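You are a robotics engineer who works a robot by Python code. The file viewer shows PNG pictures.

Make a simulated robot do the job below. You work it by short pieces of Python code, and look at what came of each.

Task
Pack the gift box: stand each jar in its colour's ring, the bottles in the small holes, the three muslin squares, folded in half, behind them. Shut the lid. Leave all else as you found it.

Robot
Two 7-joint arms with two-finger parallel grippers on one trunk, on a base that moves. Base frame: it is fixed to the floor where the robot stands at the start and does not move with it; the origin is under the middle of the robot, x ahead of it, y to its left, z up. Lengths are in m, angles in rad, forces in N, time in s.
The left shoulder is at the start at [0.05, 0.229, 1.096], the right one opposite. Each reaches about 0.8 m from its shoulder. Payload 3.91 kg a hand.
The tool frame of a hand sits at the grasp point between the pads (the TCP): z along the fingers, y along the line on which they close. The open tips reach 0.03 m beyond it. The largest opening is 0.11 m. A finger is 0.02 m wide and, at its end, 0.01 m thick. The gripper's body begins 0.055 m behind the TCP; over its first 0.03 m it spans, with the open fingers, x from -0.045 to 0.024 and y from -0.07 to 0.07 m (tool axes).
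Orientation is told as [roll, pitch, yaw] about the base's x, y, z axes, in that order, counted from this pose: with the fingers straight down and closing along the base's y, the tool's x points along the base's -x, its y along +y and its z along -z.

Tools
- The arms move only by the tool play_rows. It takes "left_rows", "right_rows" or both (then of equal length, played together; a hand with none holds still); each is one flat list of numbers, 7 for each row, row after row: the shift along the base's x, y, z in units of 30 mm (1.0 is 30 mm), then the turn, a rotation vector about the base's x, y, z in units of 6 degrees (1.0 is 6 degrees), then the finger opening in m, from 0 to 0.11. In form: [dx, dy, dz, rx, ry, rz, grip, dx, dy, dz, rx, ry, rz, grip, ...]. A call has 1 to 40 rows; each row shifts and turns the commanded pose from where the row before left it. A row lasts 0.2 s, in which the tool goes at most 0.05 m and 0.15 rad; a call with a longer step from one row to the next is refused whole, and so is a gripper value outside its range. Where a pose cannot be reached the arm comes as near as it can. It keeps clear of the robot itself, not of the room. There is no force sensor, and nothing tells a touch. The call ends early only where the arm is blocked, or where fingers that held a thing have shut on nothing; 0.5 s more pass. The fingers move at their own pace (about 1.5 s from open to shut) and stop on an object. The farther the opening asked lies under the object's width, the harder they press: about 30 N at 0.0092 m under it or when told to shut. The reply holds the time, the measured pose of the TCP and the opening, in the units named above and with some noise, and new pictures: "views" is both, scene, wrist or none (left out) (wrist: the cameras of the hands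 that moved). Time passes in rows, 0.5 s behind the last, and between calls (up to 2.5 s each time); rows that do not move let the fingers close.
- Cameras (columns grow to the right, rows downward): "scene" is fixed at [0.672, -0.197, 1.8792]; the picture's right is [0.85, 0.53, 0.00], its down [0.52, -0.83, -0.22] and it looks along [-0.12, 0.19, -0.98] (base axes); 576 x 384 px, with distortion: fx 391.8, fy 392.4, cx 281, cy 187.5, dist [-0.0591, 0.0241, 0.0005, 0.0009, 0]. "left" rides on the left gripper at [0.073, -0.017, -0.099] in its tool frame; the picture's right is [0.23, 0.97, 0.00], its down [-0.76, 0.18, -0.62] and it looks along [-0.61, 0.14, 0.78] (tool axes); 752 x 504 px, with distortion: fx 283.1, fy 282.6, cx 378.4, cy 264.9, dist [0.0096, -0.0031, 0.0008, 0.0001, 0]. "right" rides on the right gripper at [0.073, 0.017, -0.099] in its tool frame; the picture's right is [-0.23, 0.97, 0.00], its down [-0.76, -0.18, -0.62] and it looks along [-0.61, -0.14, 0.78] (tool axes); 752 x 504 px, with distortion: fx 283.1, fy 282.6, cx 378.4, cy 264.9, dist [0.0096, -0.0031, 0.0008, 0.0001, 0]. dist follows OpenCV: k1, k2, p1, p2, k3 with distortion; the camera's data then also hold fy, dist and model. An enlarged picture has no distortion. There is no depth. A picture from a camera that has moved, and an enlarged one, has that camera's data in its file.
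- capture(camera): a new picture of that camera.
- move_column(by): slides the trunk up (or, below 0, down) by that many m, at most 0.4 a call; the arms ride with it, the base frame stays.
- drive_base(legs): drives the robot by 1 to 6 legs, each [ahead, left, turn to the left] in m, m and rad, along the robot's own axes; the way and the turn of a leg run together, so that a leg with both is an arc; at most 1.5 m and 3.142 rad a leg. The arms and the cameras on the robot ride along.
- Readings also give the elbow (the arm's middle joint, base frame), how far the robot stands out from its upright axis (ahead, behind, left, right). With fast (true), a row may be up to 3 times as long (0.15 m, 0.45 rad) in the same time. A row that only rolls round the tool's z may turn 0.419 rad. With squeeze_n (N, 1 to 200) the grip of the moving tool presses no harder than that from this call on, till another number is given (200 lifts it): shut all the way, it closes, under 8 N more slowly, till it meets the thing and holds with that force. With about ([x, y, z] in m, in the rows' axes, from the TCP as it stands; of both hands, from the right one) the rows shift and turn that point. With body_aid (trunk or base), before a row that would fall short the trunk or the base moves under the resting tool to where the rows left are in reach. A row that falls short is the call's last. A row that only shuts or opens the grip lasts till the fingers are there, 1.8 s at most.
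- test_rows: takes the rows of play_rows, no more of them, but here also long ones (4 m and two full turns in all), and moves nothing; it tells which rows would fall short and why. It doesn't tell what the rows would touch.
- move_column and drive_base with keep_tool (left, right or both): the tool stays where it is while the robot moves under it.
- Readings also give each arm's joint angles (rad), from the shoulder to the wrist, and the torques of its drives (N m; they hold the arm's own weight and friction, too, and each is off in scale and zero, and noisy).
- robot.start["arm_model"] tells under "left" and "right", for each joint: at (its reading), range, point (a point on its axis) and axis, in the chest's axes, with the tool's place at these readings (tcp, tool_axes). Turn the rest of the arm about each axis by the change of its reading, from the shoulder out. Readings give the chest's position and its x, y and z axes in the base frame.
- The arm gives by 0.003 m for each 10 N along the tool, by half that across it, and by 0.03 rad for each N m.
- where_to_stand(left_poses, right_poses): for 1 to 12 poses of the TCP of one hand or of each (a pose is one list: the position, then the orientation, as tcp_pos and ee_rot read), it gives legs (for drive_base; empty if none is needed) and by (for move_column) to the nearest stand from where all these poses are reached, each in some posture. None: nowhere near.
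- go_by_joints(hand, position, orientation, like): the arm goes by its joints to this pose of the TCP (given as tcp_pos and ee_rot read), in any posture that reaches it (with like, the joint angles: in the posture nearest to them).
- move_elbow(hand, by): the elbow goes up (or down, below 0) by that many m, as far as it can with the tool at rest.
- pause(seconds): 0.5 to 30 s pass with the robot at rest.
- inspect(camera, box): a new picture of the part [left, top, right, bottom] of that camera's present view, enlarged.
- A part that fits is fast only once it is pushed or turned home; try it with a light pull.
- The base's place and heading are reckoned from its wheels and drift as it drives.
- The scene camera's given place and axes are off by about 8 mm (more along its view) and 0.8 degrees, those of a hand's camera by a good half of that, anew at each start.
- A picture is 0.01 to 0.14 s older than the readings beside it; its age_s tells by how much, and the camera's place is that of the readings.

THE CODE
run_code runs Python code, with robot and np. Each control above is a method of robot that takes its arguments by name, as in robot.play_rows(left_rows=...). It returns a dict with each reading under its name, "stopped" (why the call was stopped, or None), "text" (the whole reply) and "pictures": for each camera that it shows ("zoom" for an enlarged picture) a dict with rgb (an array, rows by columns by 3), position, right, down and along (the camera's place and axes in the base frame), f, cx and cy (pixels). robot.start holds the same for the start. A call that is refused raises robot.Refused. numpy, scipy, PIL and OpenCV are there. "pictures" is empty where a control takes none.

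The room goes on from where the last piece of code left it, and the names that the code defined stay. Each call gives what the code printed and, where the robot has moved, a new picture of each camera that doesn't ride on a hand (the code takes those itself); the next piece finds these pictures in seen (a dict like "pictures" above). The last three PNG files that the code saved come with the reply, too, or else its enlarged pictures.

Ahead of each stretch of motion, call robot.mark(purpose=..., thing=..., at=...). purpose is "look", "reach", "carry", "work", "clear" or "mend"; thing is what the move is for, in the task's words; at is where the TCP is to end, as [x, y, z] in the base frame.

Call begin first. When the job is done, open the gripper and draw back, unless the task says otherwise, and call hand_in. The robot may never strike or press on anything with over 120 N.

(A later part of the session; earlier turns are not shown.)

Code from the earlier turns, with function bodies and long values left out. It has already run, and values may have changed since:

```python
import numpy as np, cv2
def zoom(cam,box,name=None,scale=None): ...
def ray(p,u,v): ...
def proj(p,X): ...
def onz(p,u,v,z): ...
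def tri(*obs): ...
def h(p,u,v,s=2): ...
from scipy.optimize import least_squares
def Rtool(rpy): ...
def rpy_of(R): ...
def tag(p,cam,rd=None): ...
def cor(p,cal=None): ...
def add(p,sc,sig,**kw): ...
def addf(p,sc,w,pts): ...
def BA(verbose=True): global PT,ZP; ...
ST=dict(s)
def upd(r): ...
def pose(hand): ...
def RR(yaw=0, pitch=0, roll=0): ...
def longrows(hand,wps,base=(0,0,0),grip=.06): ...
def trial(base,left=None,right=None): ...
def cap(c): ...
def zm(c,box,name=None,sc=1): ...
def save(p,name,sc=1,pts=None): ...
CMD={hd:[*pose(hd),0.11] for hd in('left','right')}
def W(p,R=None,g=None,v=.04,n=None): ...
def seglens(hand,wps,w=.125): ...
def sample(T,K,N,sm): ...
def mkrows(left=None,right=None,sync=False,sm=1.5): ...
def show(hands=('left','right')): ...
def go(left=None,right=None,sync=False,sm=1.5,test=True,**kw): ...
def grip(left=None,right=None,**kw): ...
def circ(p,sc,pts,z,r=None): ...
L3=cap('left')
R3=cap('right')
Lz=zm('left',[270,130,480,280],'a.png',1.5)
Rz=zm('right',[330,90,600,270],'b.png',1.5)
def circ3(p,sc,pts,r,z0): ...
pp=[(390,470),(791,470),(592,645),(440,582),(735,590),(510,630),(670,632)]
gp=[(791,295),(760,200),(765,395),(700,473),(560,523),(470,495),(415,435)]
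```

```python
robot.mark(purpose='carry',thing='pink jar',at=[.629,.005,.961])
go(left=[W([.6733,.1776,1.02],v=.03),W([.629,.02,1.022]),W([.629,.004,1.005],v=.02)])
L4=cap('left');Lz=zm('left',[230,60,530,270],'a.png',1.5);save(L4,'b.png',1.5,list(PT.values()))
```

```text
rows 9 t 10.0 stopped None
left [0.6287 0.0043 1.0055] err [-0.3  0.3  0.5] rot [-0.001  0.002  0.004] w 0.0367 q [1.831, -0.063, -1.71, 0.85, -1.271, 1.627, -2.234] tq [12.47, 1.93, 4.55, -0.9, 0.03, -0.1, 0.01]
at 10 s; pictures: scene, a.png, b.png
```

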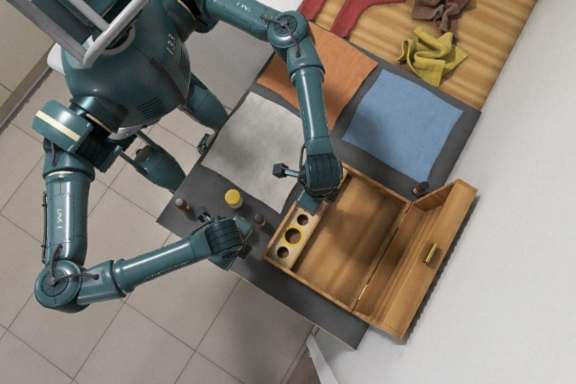

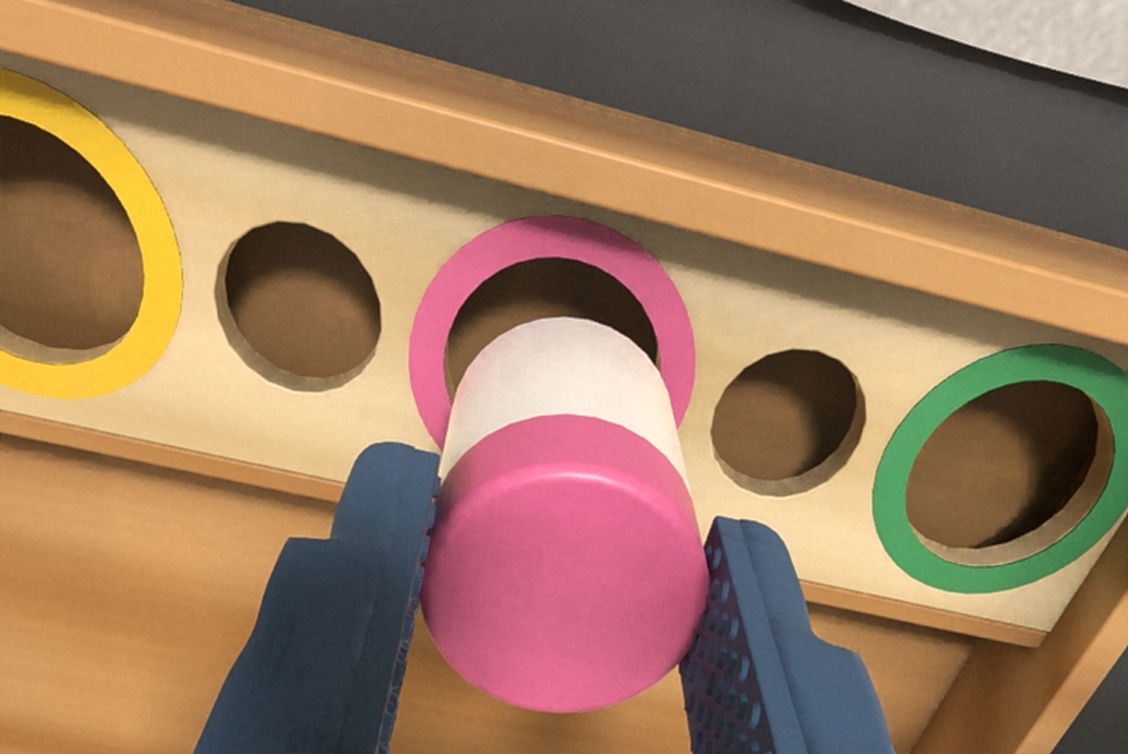

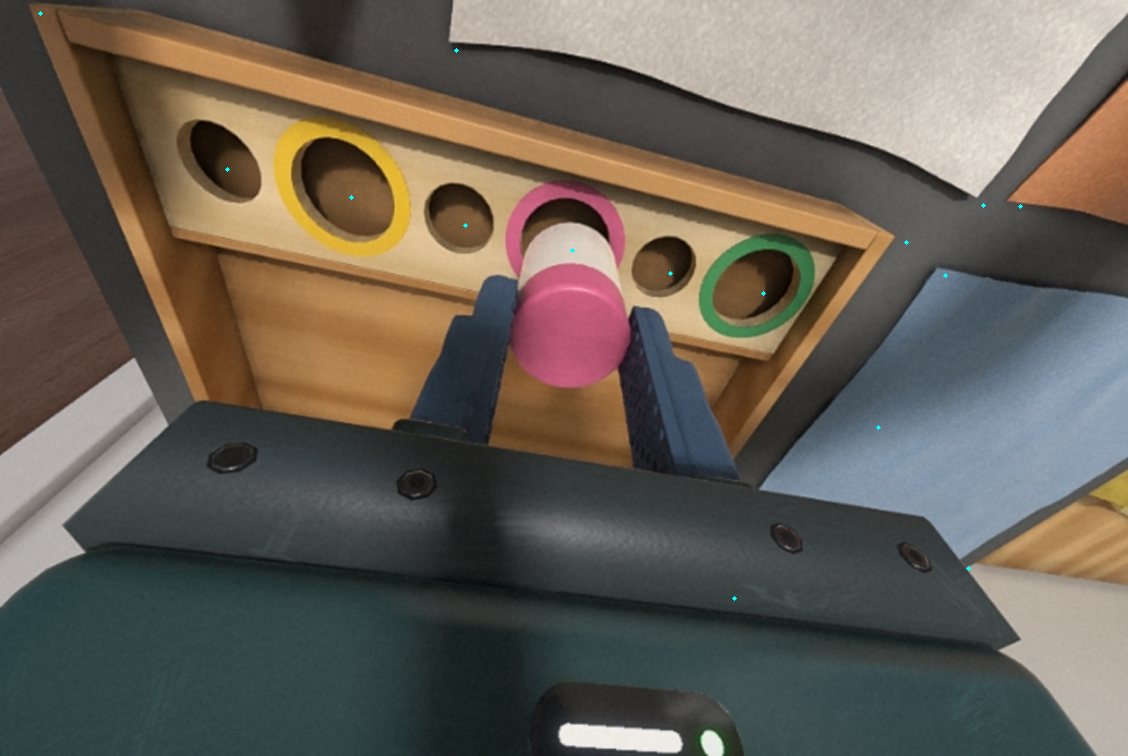

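```python
for z in(.912,.909):
    a=circ(Lz,1.5,[(409,345),(694,355),(555,215),(455,255),(650,252),(425,420),(680,420)],z)
    b=circ(Lz,1.5,[(873,490),(1050,344),(975,593),(930,392),(1075,555),(900,565)],z)
    c=circ(Lz,1.5,[(217,280),(285,222),(381,315),(320,391),(250,360),(350,250)],z)
    d=circ(Lz,1.5,[(711,425),(800,349),(865,410),(775,496),(745,370),(835,472)],z)
    e=circ(Lz,1.5,[(445,350),(555,258),(659,350),(480,287),(630,288)],z)
    print(z,a,b,c,d,e,sep='\n')
    q=cor(L4); print([onz(*h(q,u,v,1.5),z) for u,v in((219,160),(341,187))])
zb=ST['left_tcp_pos'][2]-(.9545-.8855)
print('foot',circ(Lz,1.5,[(562,317),(480,353),(640,350),(660,380),(458,385)],zb), circ(Lz,1.5,[(562,317),(480,353),(640,350),(660,380),(458,385)],zb,.0183))
print('top',circ(Lz,1.5,[(421,585),(708,585),(565,713),(460,670),(670,668)],zb+.052))
```

```text
0.912
(array([0.6271, 0.0017, 0.0262]), np.float64(0.0002804231653919659))
(array([0.6268, 0.0939, 0.0259]), np.float64(0.00036453833177847034))
(array([ 0.6272, -0.0444,  0.0143]), np.float64(0.0004915613241826336))
(array([0.6269, 0.0479, 0.0144]), np.float64(0.0002585767228373212))
(array([0.6277, 0.002 , 0.02  ]), np.float64(0.00026844254660746136))
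[array([ 0.6267, -0.1381,  0.912 ]), array([ 0.6257, -0.0925,  0.912 ])]
0.909
(array([0.6281, 0.0019, 0.0266]), np.float64(0.00028487928561794426))
(array([0.6278, 0.0956, 0.0263]), np.float64(0.0003703311009538926))
(array([ 0.6282, -0.0449,  0.0146]), np.float64(0.0004993725773959172))
(array([0.6279, 0.0489, 0.0147]), np.float64(0.00026268568779229395))
(array([0.6287, 0.0022, 0.0203]), np.float64(0.0002727082862400143))
[array([ 0.6277, -0.1401,  0.909 ]), array([ 0.6267, -0.0938,  0.909 ])]
foot (array([0.6281, 0.0035, 0.0182]), np.float64(0.00014119900618373912)) (array([0.6282, 0.0036]), np.float64(0.00014171539125297158))
top (array([0.6288, 0.0042, 0.0182]), np.float64(0.00033643835586350326))
at 10 s; pictures: none, as the robot has not moved
```

```python
q=cor(L4);print(onz(*h(q,172,236,1.5),.912),[onz(*h(q,218,251,1.5),z) for z in(.886,.89,.894)])
print(onz(*h(q,768,361,1.5),.912),[onz(*h(q,740,359,1.5),z) for z in(.886,.89,.894)])
go(left=[W([.628,.0023,.993],v=.015),W([.628,.0023,.963],v=.012)])
Lz=zm('left',[200,20,560,290],'a.png',1.5)
```

```text
[ 0.6637 -0.1659  0.912 ] [array([ 0.6806, -0.167 ,  0.886 ]), array([ 0.6784, -0.1641,  0.89  ]), array([ 0.6762, -0.1612,  0.894 ])]
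[0.6621 0.1213 0.912 ] [array([0.6785, 0.1225, 0.886 ]), array([0.6763, 0.12  , 0.89  ]), array([0.6742, 0.1175, 0.894 ])]
rows 5 t 11.4 stopped None
left [0.6284 0.0026 0.9631] err [0.4 0.3 0.1] rot [-0.001  0.002  0.004] w 0.0367 q [1.766, -0.051, -1.738, 0.897, -1.307, 1.557, -2.208] tq [12.68, 2.18, 4.81, -0.81, -0.01, -0.1, 0.05]
at 11 s; pictures: scene, a.png
```

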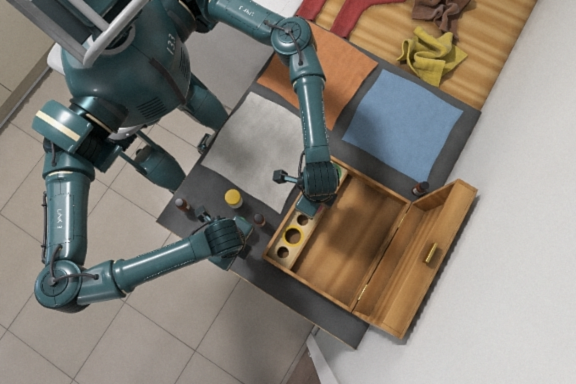

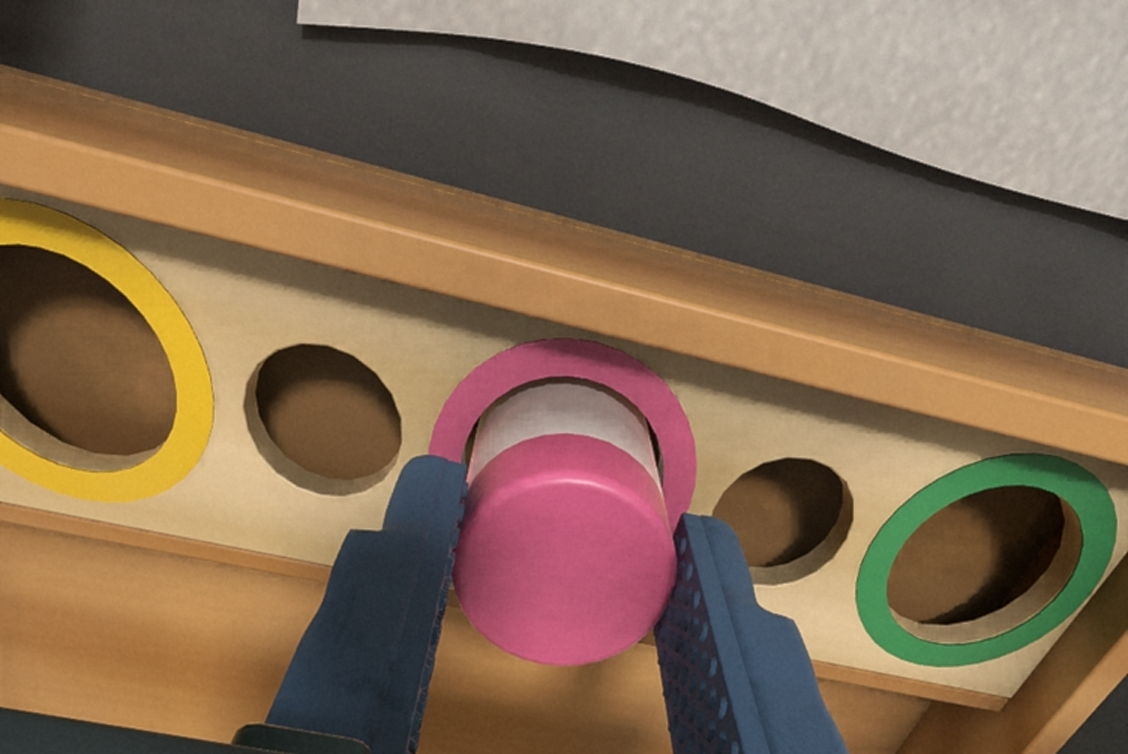

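```python
go(left=[W([.628,.0023,.961],n=1)],sm=0)
robot.mark(purpose='clear',thing='pink jar',at=[.66,.28,1.05])
grip(left=.05)
go(left=[W([.628,.0023,1.02],v=.03),W([.635,.10,1.05],RR(0,8),.045),W([.66,.28,1.05],RR(0,25),.04)])
robot.mark(purpose='mend',thing='green jar',at=[.5074,-.1351,.953])
go(right=[W([.531,-.183,.995],None,.025,v=.025),W([.5074,-.1351,1.0],RR(10),.055,v=.02)])
R4=cap('right');Rz=zm('right',[250,100,520,280],'a.png',1.5)
```

```text
rows 1 t 11.8 stopped None
left [0.6285 0.0027 0.9623] err [0.5 0.4 1.3] rot [-0.001  0.002  0.004] w 0.0367 q [1.765, -0.051, -1.738, 0.897, -1.307, 1.553, -2.208] tq [11.72, 1.53, 4.34, -0.93, 0.03, -0.02, 0.0]
grip None
left [0.6281 0.0025 0.9611] err [0.1 0.2 0.1] rot [-0.001  0.002  0.004] w 0.0497 q [1.763, -0.049, -1.74, 0.902, -1.309, 1.552, -2.204] tq [12.4, 1.98, 4.81, -1.14, 0.02, -0.02, -0.05]
rows 11 t 15.1 stopped None
left [0.6603 0.2802 1.0505] err [0.3 0.2 0.5] rot [-0.0036  0.0003  0.0033] w 0.0413 q [1.969, 0.771, -1.751, 1.532, -1.59, 1.365, -2.372] tq [11.16, -1.98, 6.53, -1.3, -0.14, -0.21, 0.05]
rows 6 t 16.6 stopped None
right [ 0.5068 -0.1347  1.0002] err [-0.6  0.4  0.2] rot [ 0.     -0.      0.0005] w 0.0546 q [1.957, 0.768, -1.744, 1.88, -1.278, 1.583, -2.227] tq [11.39, -0.88, 6.66, -2.51, 0.0, -0.08, -0.02]
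at 17 s; pictures: scene, a.png
```

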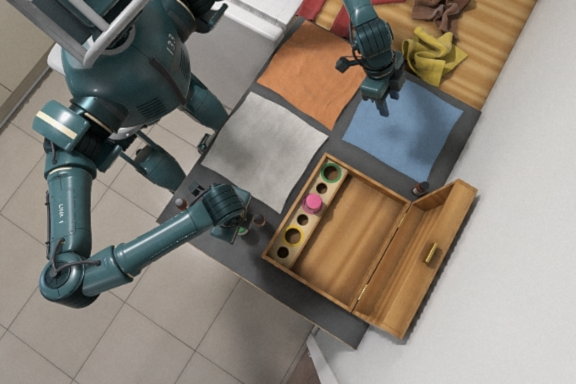

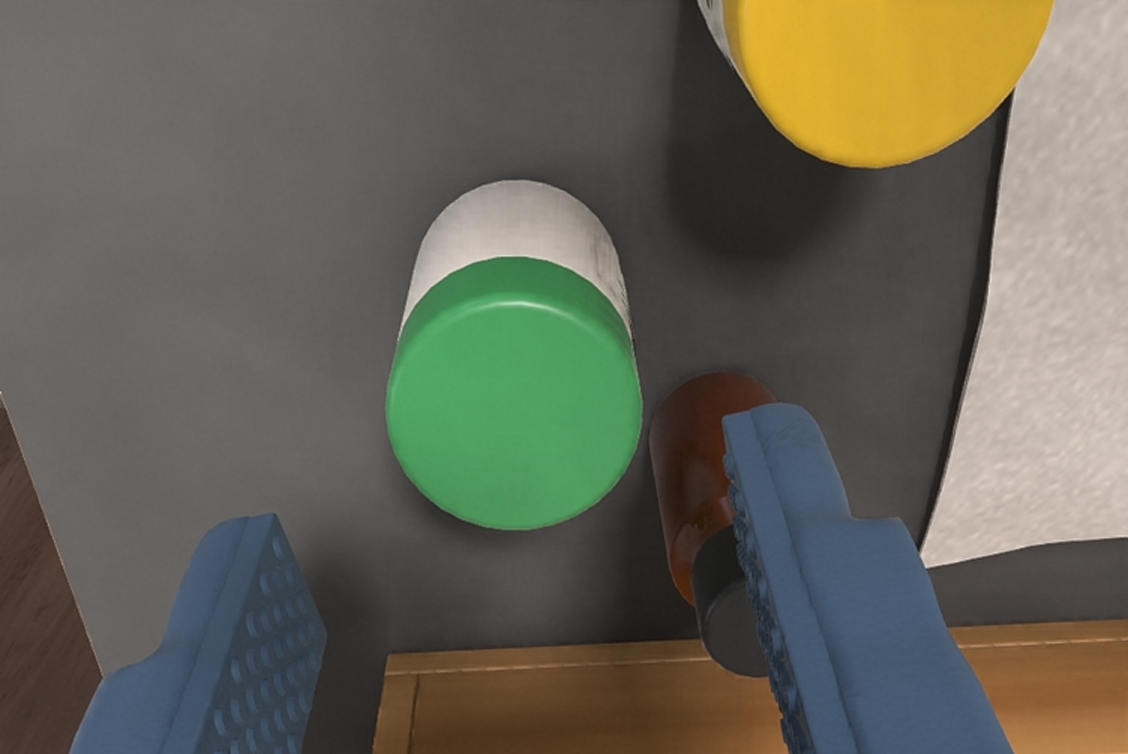

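```python
c=circ(Rz,1.5,[(386,405),(642,405),(515,529),(425,497),(608,492)],.937);print(c)
g=c[0][:2]+[.0005,-.0003]
go(right=[W([*g,.98],v=.02),W([*g,.953],v=.016)])
Rz=zm('right',[250,100,520,280],'a.png',1.5)
```

```text
(array([ 0.5071, -0.1347,  0.0188]), np.float64(0.00016766211940966863))
rows 5 t 18.1 stopped None
right [ 0.5072 -0.1351  0.9533] err [-0.4389 -0.0662  0.3   ] rot [0.0016 0.0023 0.0005] w 0.0546 q [1.869, 0.778, -1.78, 1.915, -1.37, 1.501, -2.21] tq [12.09, -0.66, 6.83, -2.12, 0.0, -0.07, -0.02]
at 18 s; pictures: scene, a.png
```

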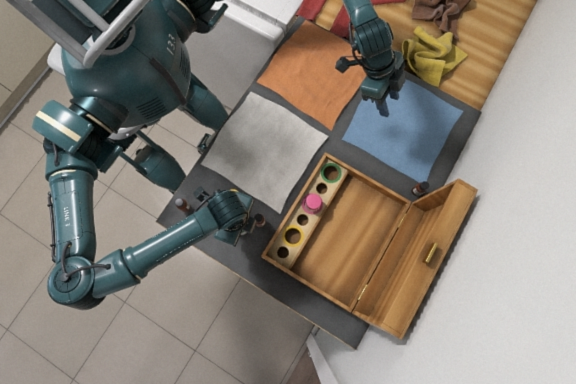

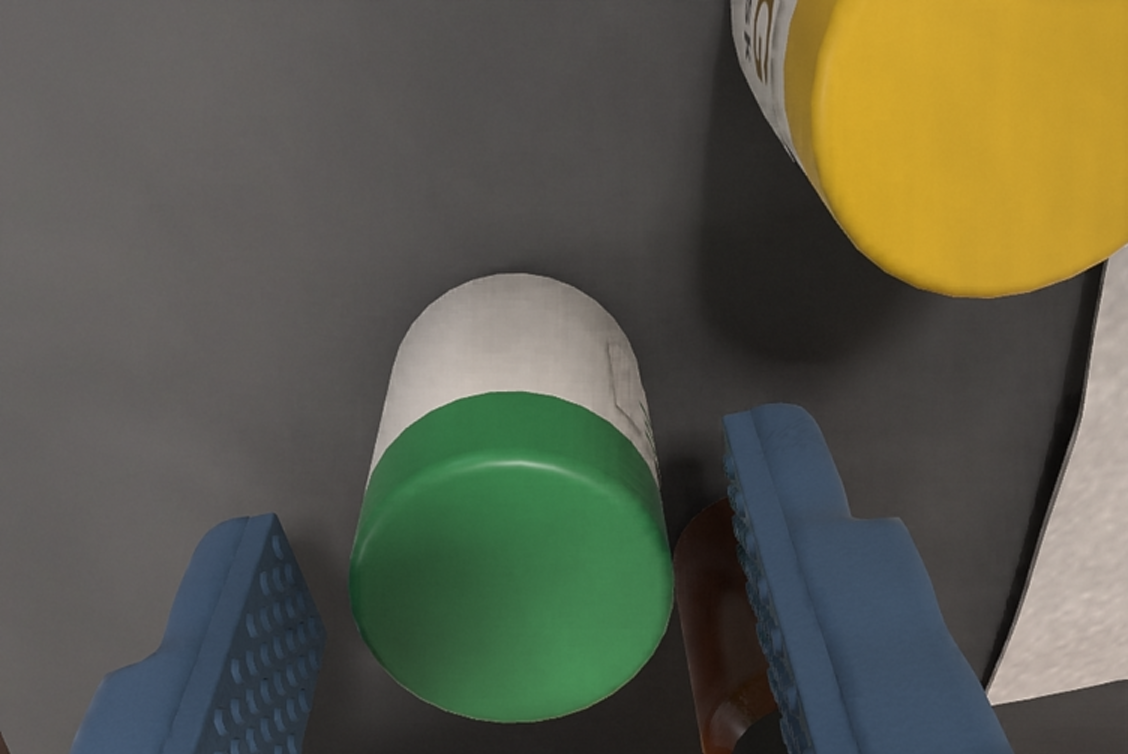

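```python
grip(right=0.0,squeeze_n=20)
assert .03<ST['right_width']<.04
robot.mark(purpose='carry',thing='green jar',at=[.627,.099,.96])
go(right=[W([*g,1.04],v=.03),W([.623,.09,1.035],RR(0)),W([.6274,.0986,1.005],v=.02)])
R5=cap('right');Rz=zm('right',[230,60,530,270],'a.png',1.5)
```

```text
grip None
right [ 0.5073 -0.135   0.9532] err [-0.3389  0.0338  0.2   ] rot [ 0.002   0.0003 -0.0015] w 0.0371 q [1.868, 0.778, -1.78, 1.915, -1.37, 1.501, -2.21] tq [12.04, -1.01, 6.74, -2.15, 0.02, 0.01, -0.03]
rows 13 t 22.1 stopped None
right [0.6263 0.0989 1.0053] err [-1.1  0.3  0.3] rot [-0.003  0.002  0.002] w 0.0371 q [1.831, -0.162, -1.726, 0.74, -1.253, 1.634, -2.253] tq [16.18, 2.07, 4.83, -2.51, 0.01, -0.07, 0.0]
at 22 s; pictures: scene, a.png
```

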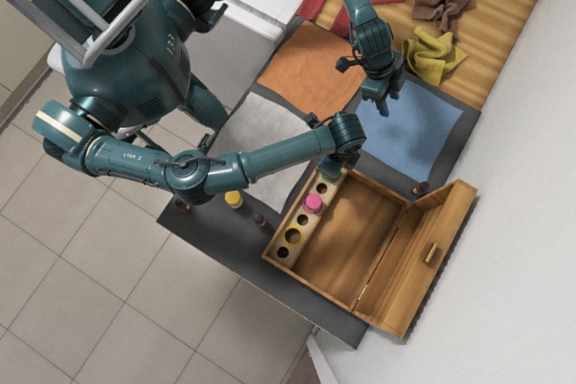

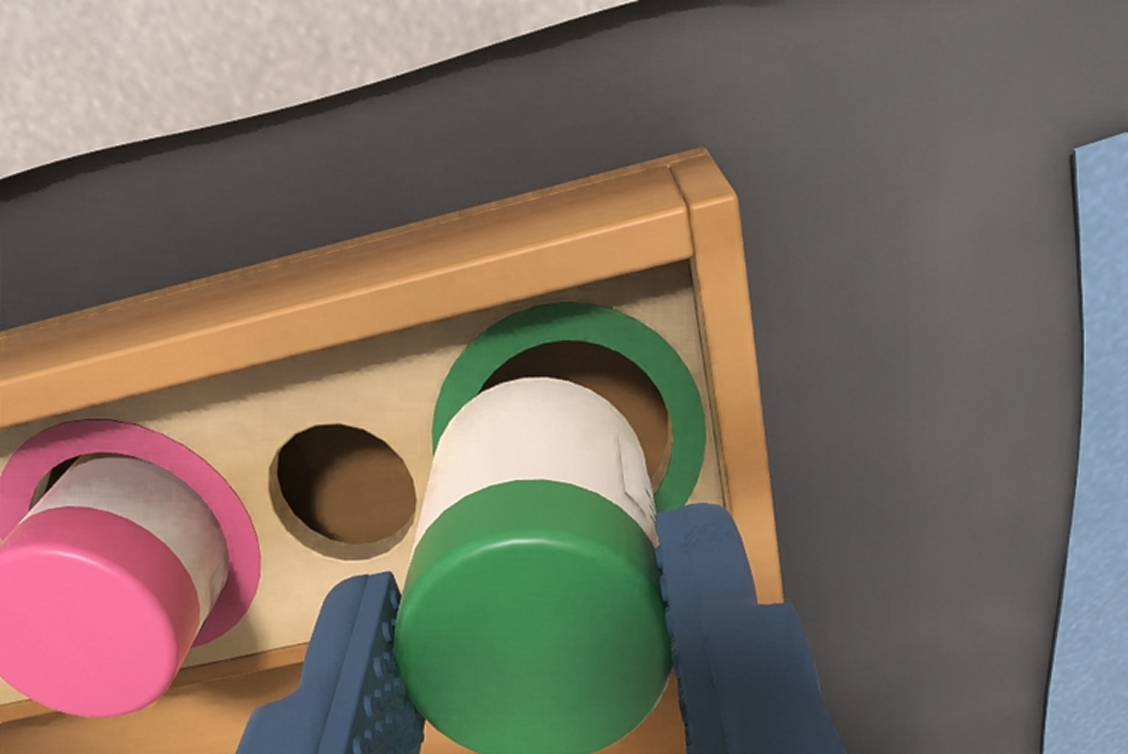

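```python
for z in(.912,.909):
    print(z,circ(Rz,1.5,[(433,430),(565,302),(706,425),(470,342),(665,340),(690,497)],z),circ(Rz,1.5,[(270,480),(335,424),(416,495),(352,560),(300,535),(390,445)],z),circ(Rz,1.5,[(568,340),(671,430),(640,368),(490,378),(660,480)],z),circ(Rz,1.5,[(100,419),(260,565),(205,465),(20,452),(235,628)],z),sep='\n')
zb=ST['right_tcp_pos'][2]-(.9532-.8855)
print('foot',circ(Rz,1.5,[(540,377),(460,410),(615,410),(638,445),(441,440)],zb))
print('top',circ(Rz,1.5,[(394,635),(672,640),(440,722),(630,725)],zb+.052))
```

```text
0.912
(array([0.6299, 0.1032, 0.0267]), np.float64(0.00018298840464693253))
(array([0.6297, 0.0568, 0.0145]), np.float64(0.0006163878416627112))
(array([0.6295, 0.1034, 0.0197]), np.float64(0.00011149607065231992))
(array([0.6308, 0.0092, 0.0267]), np.float64(0.0005777860923331588))
0.909
(array([0.6311, 0.1029, 0.0271]), np.float64(0.00018586357534652181))
(array([0.6309, 0.0558, 0.0147]), np.float64(0.0006260727181923633))
(array([0.6308, 0.1031, 0.02  ]), np.float64(0.00011324793159699781))
(array([0.632 , 0.0074, 0.0271]), np.float64(0.0005868644465064458))
foot (array([0.6247, 0.0989, 0.018 ]), np.float64(8.64149075304535e-05))
top (array([0.6246, 0.0992, 0.0184]), np.float64(0.00014204820861959955))
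at 22 s; pictures: none, as the robot has not moved
```

```python
go(right=[W([.6316,.103,.997],v=.008),W([.6316,.103,.961],v=.012)])
Rz=zm('right',[230,60,530,270],'a.png',1.5)
```

```text
rows 6 t 23.6 stopped None
right [0.6311 0.103  0.9612] err [-0.5  0.   0.2] rot [-0.002  0.002  0.002] w 0.0371 q [1.756, -0.173, -1.756, 0.737, -1.288, 1.567, -2.253] tq [16.55, 1.91, 4.83, -2.33, 0.03, -0.06, -0.05]
at 24 s; pictures: scene, a.png
```

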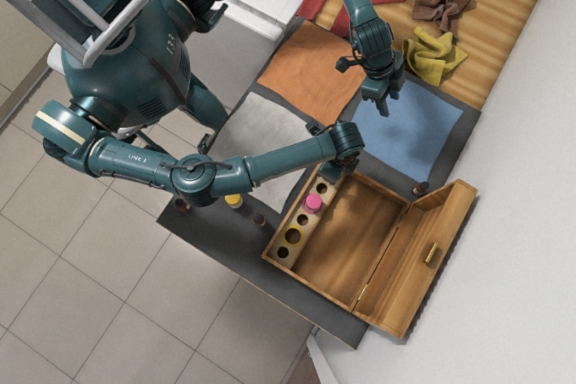

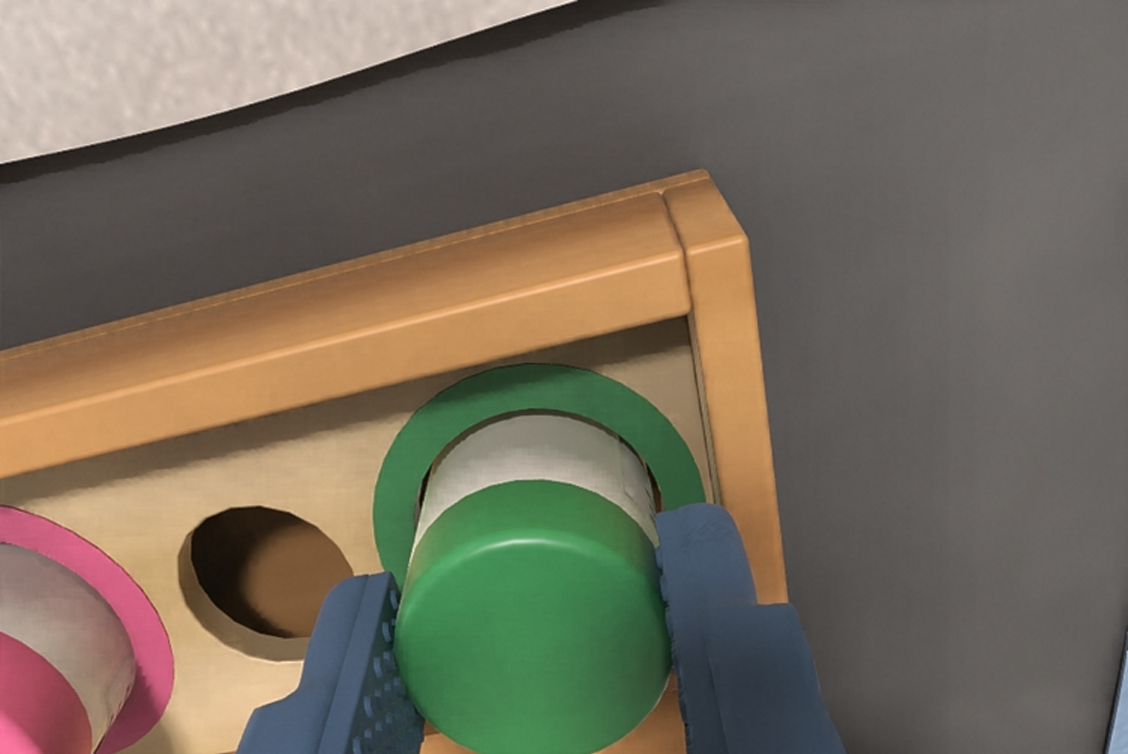

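```python
robot.mark(purpose='clear',thing='green jar',at=[.6316,.103,1.01])
grip(right=.048)
robot.mark(purpose='reach',thing='yellow jar',at=[.456,-.0875,.953])
go(right=[W([.6316,.103,1.02],v=.03),W([.46,-.083,1.02],None,.056),W([.456,-.0875,1.0],v=.02)])
Rz=zm('right',[250,100,520,280],'a.png',1.5)
def capfit(p,color,z,roi=None):
    hsv=cv2.cvtColor(p['rgb'],cv2.COLOR_RGB2HSV)
    m={'yellow':(hsv[...,0]>18)&(hsv[...,0]<32)&(hsv[...,1]>150)}[color].astype(np.uint8)
    cs=max(cv2.findContours(m,cv2.RETR_EXTERNAL,cv2.CHAIN_APPROX_NONE)[0],key=cv2.contourArea)[:,0]
    lo=cs[cs[:,1]>cs[:,1].mean()+10][::8]
    return circ(p,1,lo,z)
print(capfit(Rz,'yellow',.937))
```

```text
grip None
right [0.6312 0.1029 0.9611] err [-0.4 -0.1  0.1] rot [-0.002  0.002  0.002] w 0.048 q [1.756, -0.173, -1.756, 0.737, -1.288, 1.567, -2.253] tq [16.18, 1.23, 4.78, -2.53, 0.05, 0.01, -0.06]
rows 11 t 26.7 stopped None
right [ 0.455  -0.0878  1.0003] err [-1.  -0.3  0.3] rot [0.004 0.004 0.003] w 0.0569 q [1.997, 0.695, -1.733, 2.039, -1.227, 1.525, -1.834] tq [11.11, -1.2, 6.55, -3.28, 0.03, -0.03, -0.03]
(array([ 0.4551, -0.0866,  0.0183]), np.float64(0.0003746411278446986))
at 27 s; pictures: scene, a.png
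```

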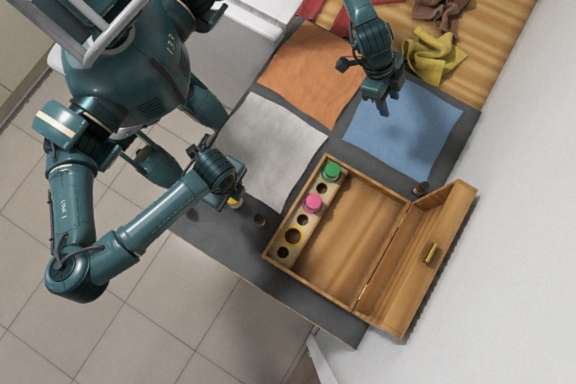

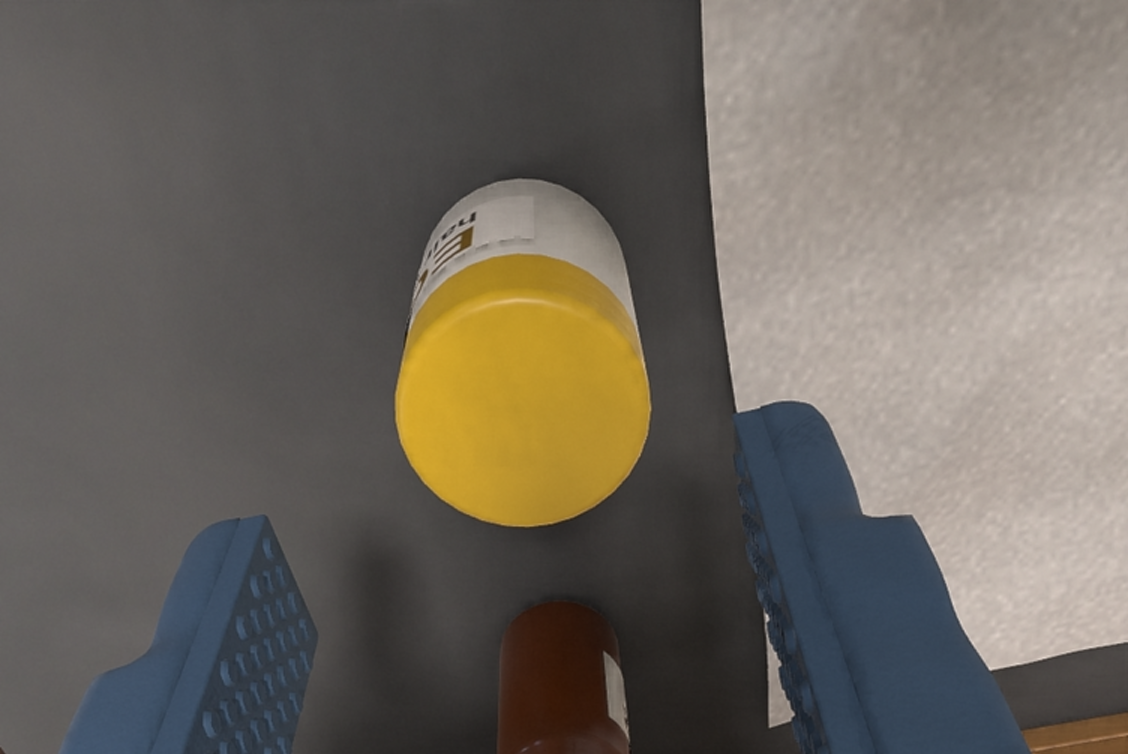

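```python
g=np.array([.4556,-.0866])
go(right=[W([*g,.98],v=.02),W([*g,.953],v=.016)])
c=capfit(zm('right',[250,100,520,280]),'yellow',.937);print(c)
assert np.linalg.norm(c[0][:2]-g)<.004
grip(right=0.0,squeeze_n=20)
assert .03<ST['right_width']<.04
robot.mark(purpose='carry',thing='yellow jar',at=[.63,-.087,.96])
go(right=[W([*g,1.04],v=.03),W([.625,-.087,1.035]),W([.6305,-.087,1.005],v=.02)])
R6=cap('right');Rz=zm('right',[230,60,530,270],'a.png',1.5)
```

```text
rows 5 t 28.1 stopped None
right [ 0.4547 -0.0871  0.9533] err [-0.9 -0.5  0.3] rot [0.004 0.004 0.002] w 0.0569 q [1.906, 0.695, -1.785, 2.077, -1.339, 1.45, -1.805] tq [10.95, -0.2, 6.38, -1.87, -0.05, -0.11, 0.0]
(array([ 0.4555, -0.086 ,  0.0185]), np.float64(0.00015237969265360224))
grip None
right [ 0.4546 -0.0871  0.9532] err [-1.  -0.5  0.2] rot [0.004 0.004 0.002] w 0.0371 q [1.906, 0.695, -1.785, 2.077, -1.339, 1.45, -1.803] tq [11.56, -0.89, 6.51, -2.38, 0.02, 0.0, -0.05]
rows 11 t 32.0 stopped None
right [ 0.6295 -0.0874  1.0053] err [-1.  -0.4  0.3] rot [0.004 0.004 0.003] w 0.0371 q [1.868, 0.401, -1.744, 1.239, -1.292, 1.609, -2.327] tq [16.74, 0.53, 6.76, -2.26, 0.02, -0.06, 0.01]
at 32 s; pictures: scene, a.png
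```

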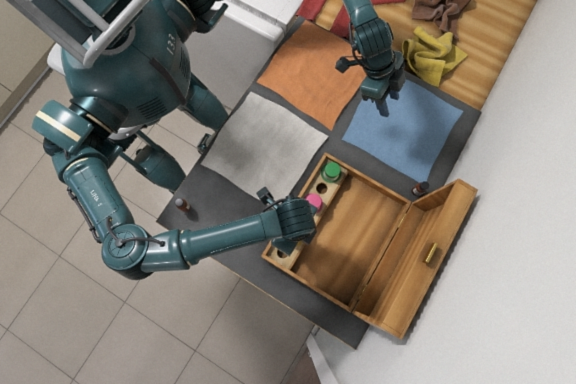

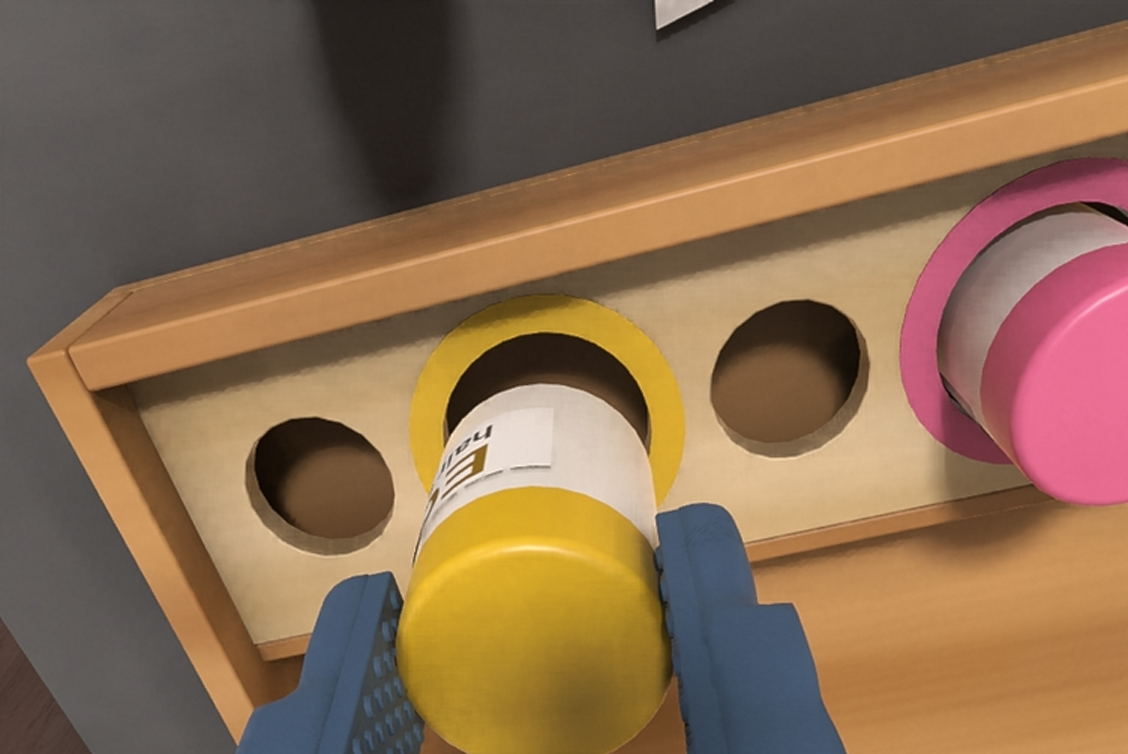

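```python
z=.912
ring=circ(Rz,1.5,[(410,425),(545,293),(685,425),(450,332),(645,332),(668,492),(425,485)],z)
H1=circ(Rz,1.5,[(246,478),(312,417),(395,497),(330,554),(270,530),(370,440)],z)
H2=circ(Rz,1.5,[(710,392),(800,299),(869,365),(780,458),(735,328),(845,425)],z)
zb=ST['right_tcp_pos'][2]-(.9532-.8855)
foot=circ(Rz,1.5,[(545,384),(465,417),(620,415),(644,450),(446,447)],zb,.0183)
print(ring,H1,H2,foot,circ(Rz,1.5,[(443,425),(548,333),(651,425),(475,358),(620,358)],z),sep='\n')
d=ring[0][:2]-foot[0];print(d)
assert np.abs(d).max()<.005
t=CMD['right'][0][:2]+d
go(right=[W([*t,.997],v=.008),W([*t,.9605],v=.012)])
Rz=zm('right',[230,60,530,270],'a.png',1.5)
```

```text
(array([ 0.6308, -0.0864,  0.0266]), np.float64(6.164718388386795e-05))
(array([ 0.6309, -0.1333,  0.0148]), np.float64(0.00014263290468945894))
(array([ 0.6305, -0.0399,  0.0148]), np.float64(0.00016694402110427678))
(array([ 0.6297, -0.0866]), np.float64(6.463588697481343e-05))
(array([ 0.6311, -0.0866,  0.0203]), np.float64(0.0002958046053376205))
[0.0011 0.0002]
rows 6 t 33.5 stopped None
right [ 0.6312 -0.0865  0.9616] err [-0.4154  0.314   1.1   ] rot [0.004 0.002 0.003] w 0.0371 q [1.812, 0.408, -1.789, 1.269, -1.319, 1.522, -2.314] tq [15.3, 0.33, 6.06, -1.86, 0.01, -0.12, 0.04]
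at 34 s; pictures: scene, a.png
```

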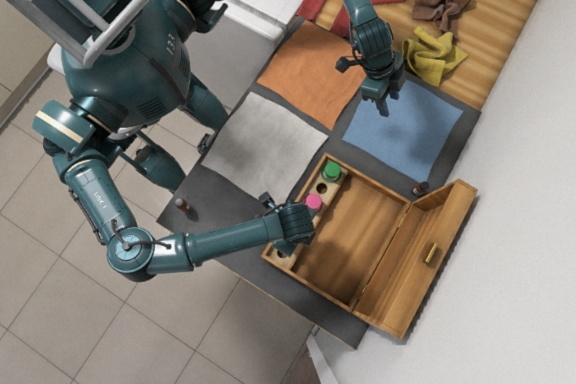

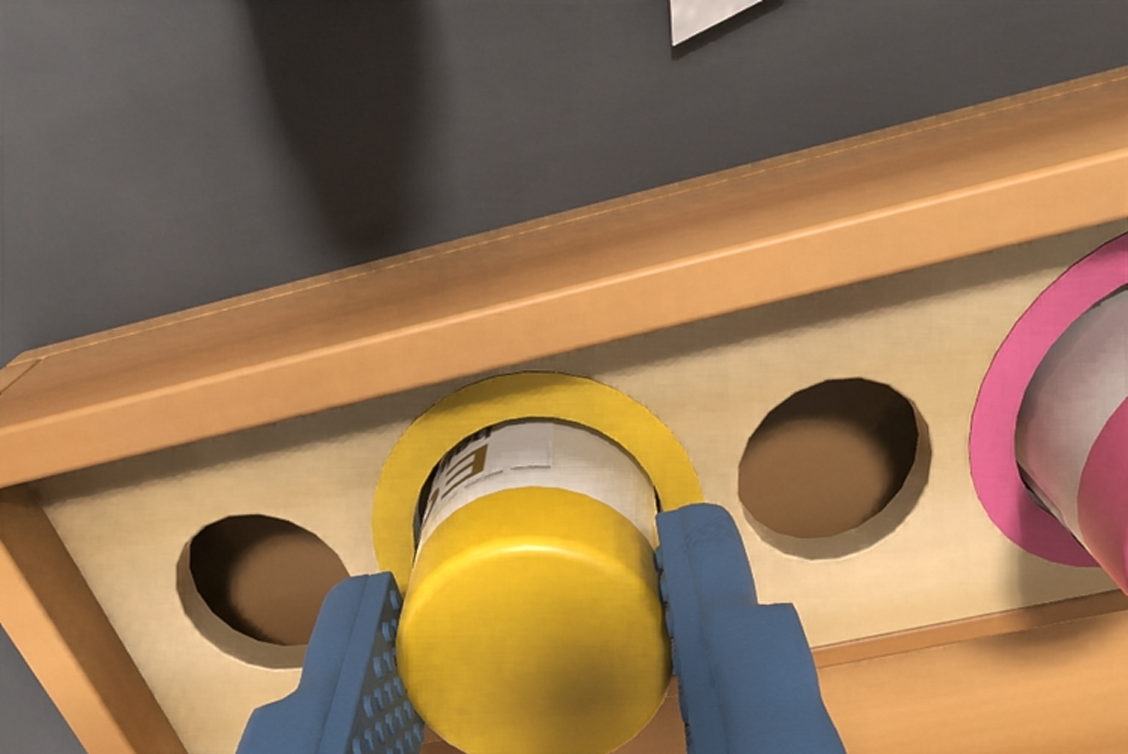

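```python
robot.mark(purpose='clear',thing='yellow jar',at=[*t,1.01])
grip(right=.048)
robot.mark(purpose='reach',thing='first bottle',at=[.539,-.098,.967])
go(right=[W([*t,1.02],v=.03),W([.543,-.098,1.025],None,.042,v=.035),W([.539,-.098,1.01],v=.02)])
Rz=zm('right',[270,120,480,260],'a.png',1.5)
```

```text
grip None
right [ 0.6311 -0.0865  0.9605] err [-0.5154  0.314  -0.    ] rot [0.004 0.002 0.003] w 0.048 q [1.81, 0.408, -1.791, 1.272, -1.321, 1.52, -2.313] tq [15.57, 0.29, 6.5, -2.4, 0.09, -0.02, -0.03]
rows 7 t 35.9 stopped None
right [ 0.5381 -0.0984  1.0101] err [-0.9 -0.4  0.1] rot [0.002 0.    0.004] w 0.042 q [1.953, 0.613, -1.745, 1.709, -1.257, 1.578, -2.075] tq [12.77, -0.55, 6.63, -2.81, 0.08, -0.08, -0.05]
at 36 s; pictures: scene, a.png
```

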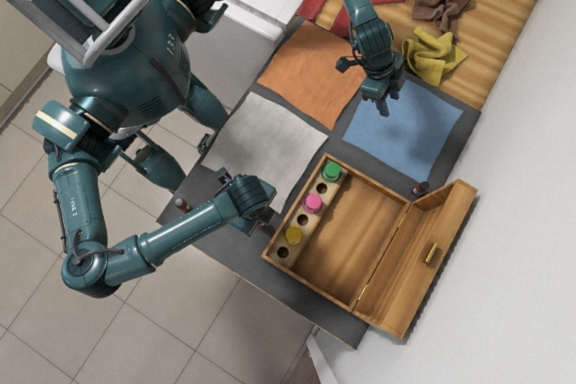

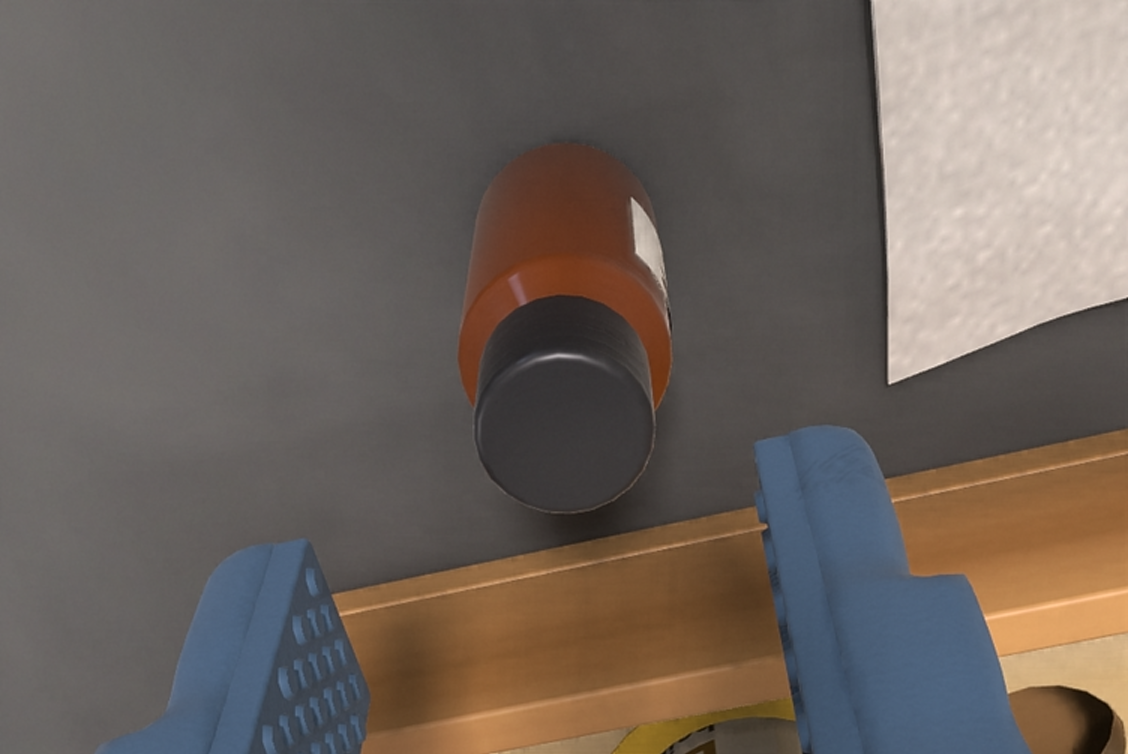

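```python
c=circ(Rz,1.5,[(473,425),(656,425),(565,513),(500,490),(630,490)],.948);print(c)
print(circ(Rz,1.5,[(562,143),(505,168),(618,168),(482,200),(645,205)],.8855),[circ(Rz,1.5,[(563,296),(510,316),(618,316),(487,345),(642,345)],z,.0102) for z in(.932,.935)])
g=c[0][:2]+[.0003,0]
go(right=[W([*g,.99],v=.02),W([*g,.966],v=.016)])
Rz=zm('right',[270,130,480,270],'a.png',1.5)
```

```text
(array([ 0.5385, -0.0972,  0.0104]), np.float64(0.00012719509930554998))
(array([ 0.5373, -0.0977,  0.0125]), np.float64(0.00024669827241957307)) [(array([ 0.539 , -0.0975]), np.float64(8.359416673046384e-05)), (array([ 0.538 , -0.0972]), np.float64(0.00012267920704464065))]
rows 5 t 37.2 stopped None
right [ 0.5381 -0.0974  0.9661] err [-0.6533 -0.1601  0.1   ] rot [0.004 0.001 0.004] w 0.042 q [1.876, 0.621, -1.777, 1.747, -1.328, 1.503, -2.054] tq [13.3, -0.2, 6.97, -2.16, 0.0, -0.04, -0.01]
at 37 s; pictures: scene, a.png
```

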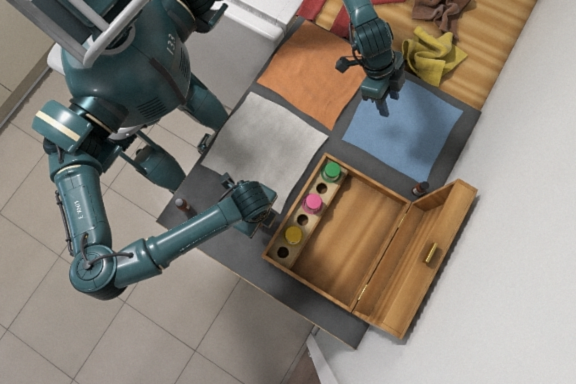

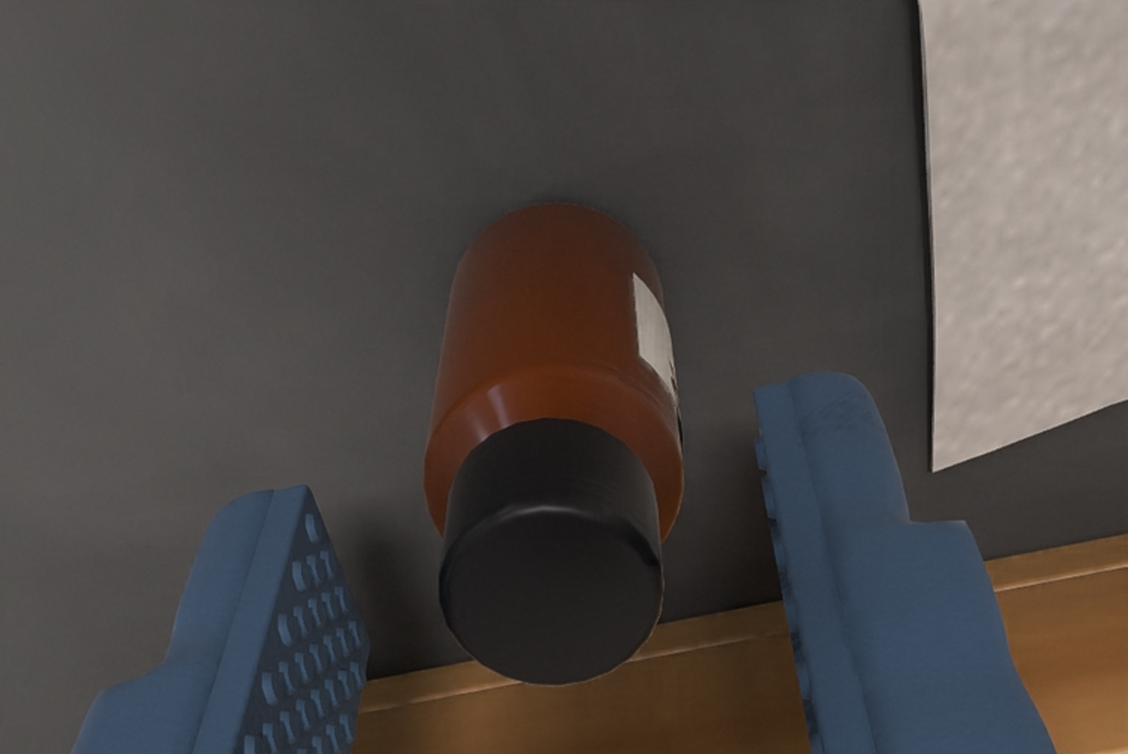

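```python
grip(right=0.0,squeeze_n=20)
assert .017<ST['right_width']<.024
zg=ST['right_tcp_pos'][2]
robot.mark(purpose='carry',thing='first bottle',at=[.631,-.04,.974])
go(right=[W([*g,1.045],v=.03),W([.6314,-.0397,1.045],v=.035),W([.6314,-.0397,1.014],v=.02)])
Rz=zm('right',[270,110,480,250],'a.png',1.5)
```

```text
grip None
right [ 0.5381 -0.0975  0.9661] err [-0.6533 -0.2601  0.1   ] rot [0.004 0.001 0.004] w 0.0196 q [1.876, 0.621, -1.777, 1.747, -1.328, 1.503, -2.054] tq [13.53, -0.75, 6.84, -2.28, 0.02, -0.01, -0.04]
rows 9 t 40.8 stopped None
right [ 0.631  -0.0398  1.0141] err [-0.4 -0.1  0.1] rot [0.002 0.    0.004] w 0.0195 q [1.887, 0.269, -1.754, 1.148, -1.253, 1.607, -2.29] tq [15.9, 0.36, 6.35, -3.0, 0.06, -0.05, -0.06]
at 41 s; pictures: scene, a.png
```

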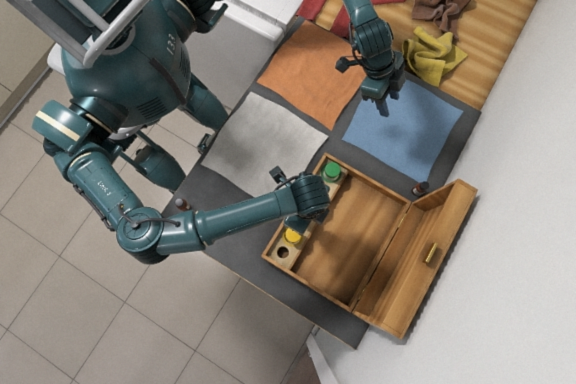

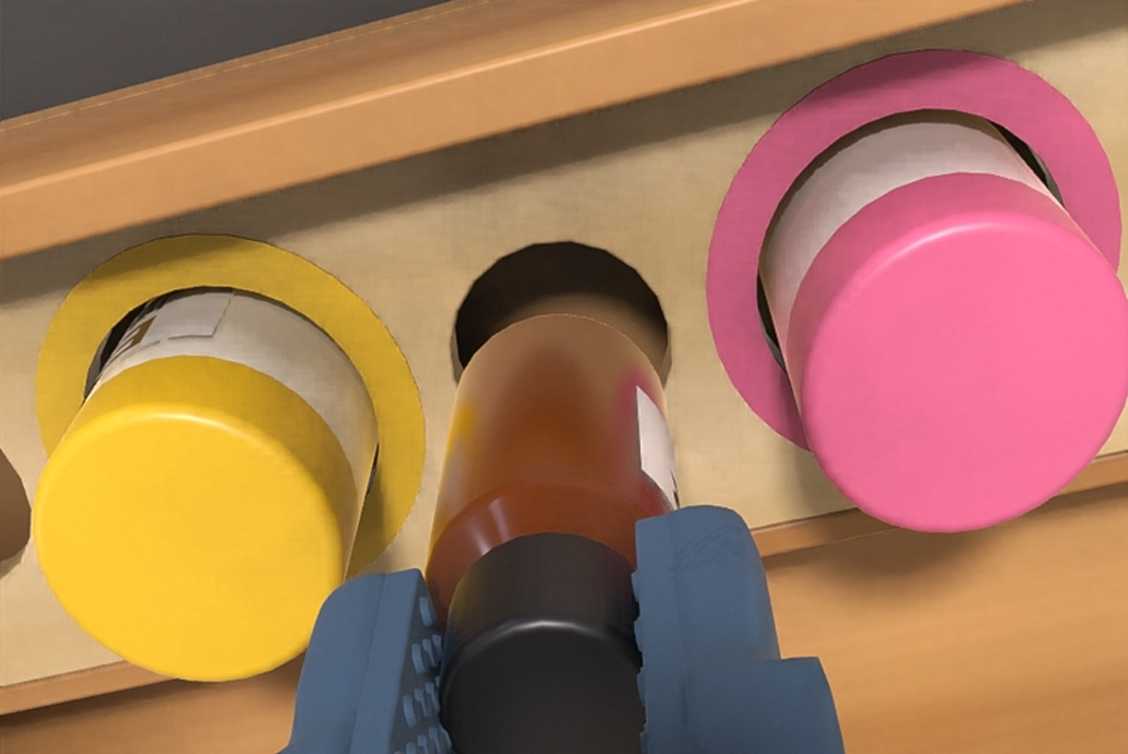

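```python
print(ST['t'],CMD['right'][0])
z=.912
H=circ(Rz,1.5,[(450,345),(562,241),(671,345),(485,273),(637,271),(455,380),(666,380)],z)
zb=ST['right_tcp_pos'][2]-(zg-.8855)
fp=[(562,314),(500,335),(620,333),(465,375),(655,372)]
foot=circ(Rz,1.5,fp,zb,.0128)
print(H,foot,circ(Rz,1.5,fp,zb),sep='\n')
d=H[0][:2]-foot[0];print(d)
assert np.abs(d).max()<.004
t=CMD['right'][0][:2]+d
go(right=[W([*t,1.005],v=.008),W([*t,zg+.008],v=.011)])
Rz=zm('right',[230,60,530,270],'a.png',1.5)
```

```text
40.8 [ 0.6314 -0.0397  1.014 ]
(array([ 0.6312, -0.0396,  0.0148]), np.float64(0.0002259123093668325))
(array([ 0.6311, -0.0393]), np.float64(0.00013154938033422582))
(array([ 0.631 , -0.0393,  0.0128]), np.float64(0.0001340415451343089))
[ 0.0002 -0.0003]
rows 6 t 42.4 stopped None
right [ 0.6311 -0.0403  0.9742] err [-0.4603 -0.3007  0.1   ] rot [0.004 0.    0.004] w 0.0195 q [1.826, 0.286, -1.777, 1.194, -1.293, 1.539, -2.267] tq [16.01, 0.89, 6.44, -2.54, 0.03, -0.02, -0.03]
at 42 s; pictures: scene, a.png
```

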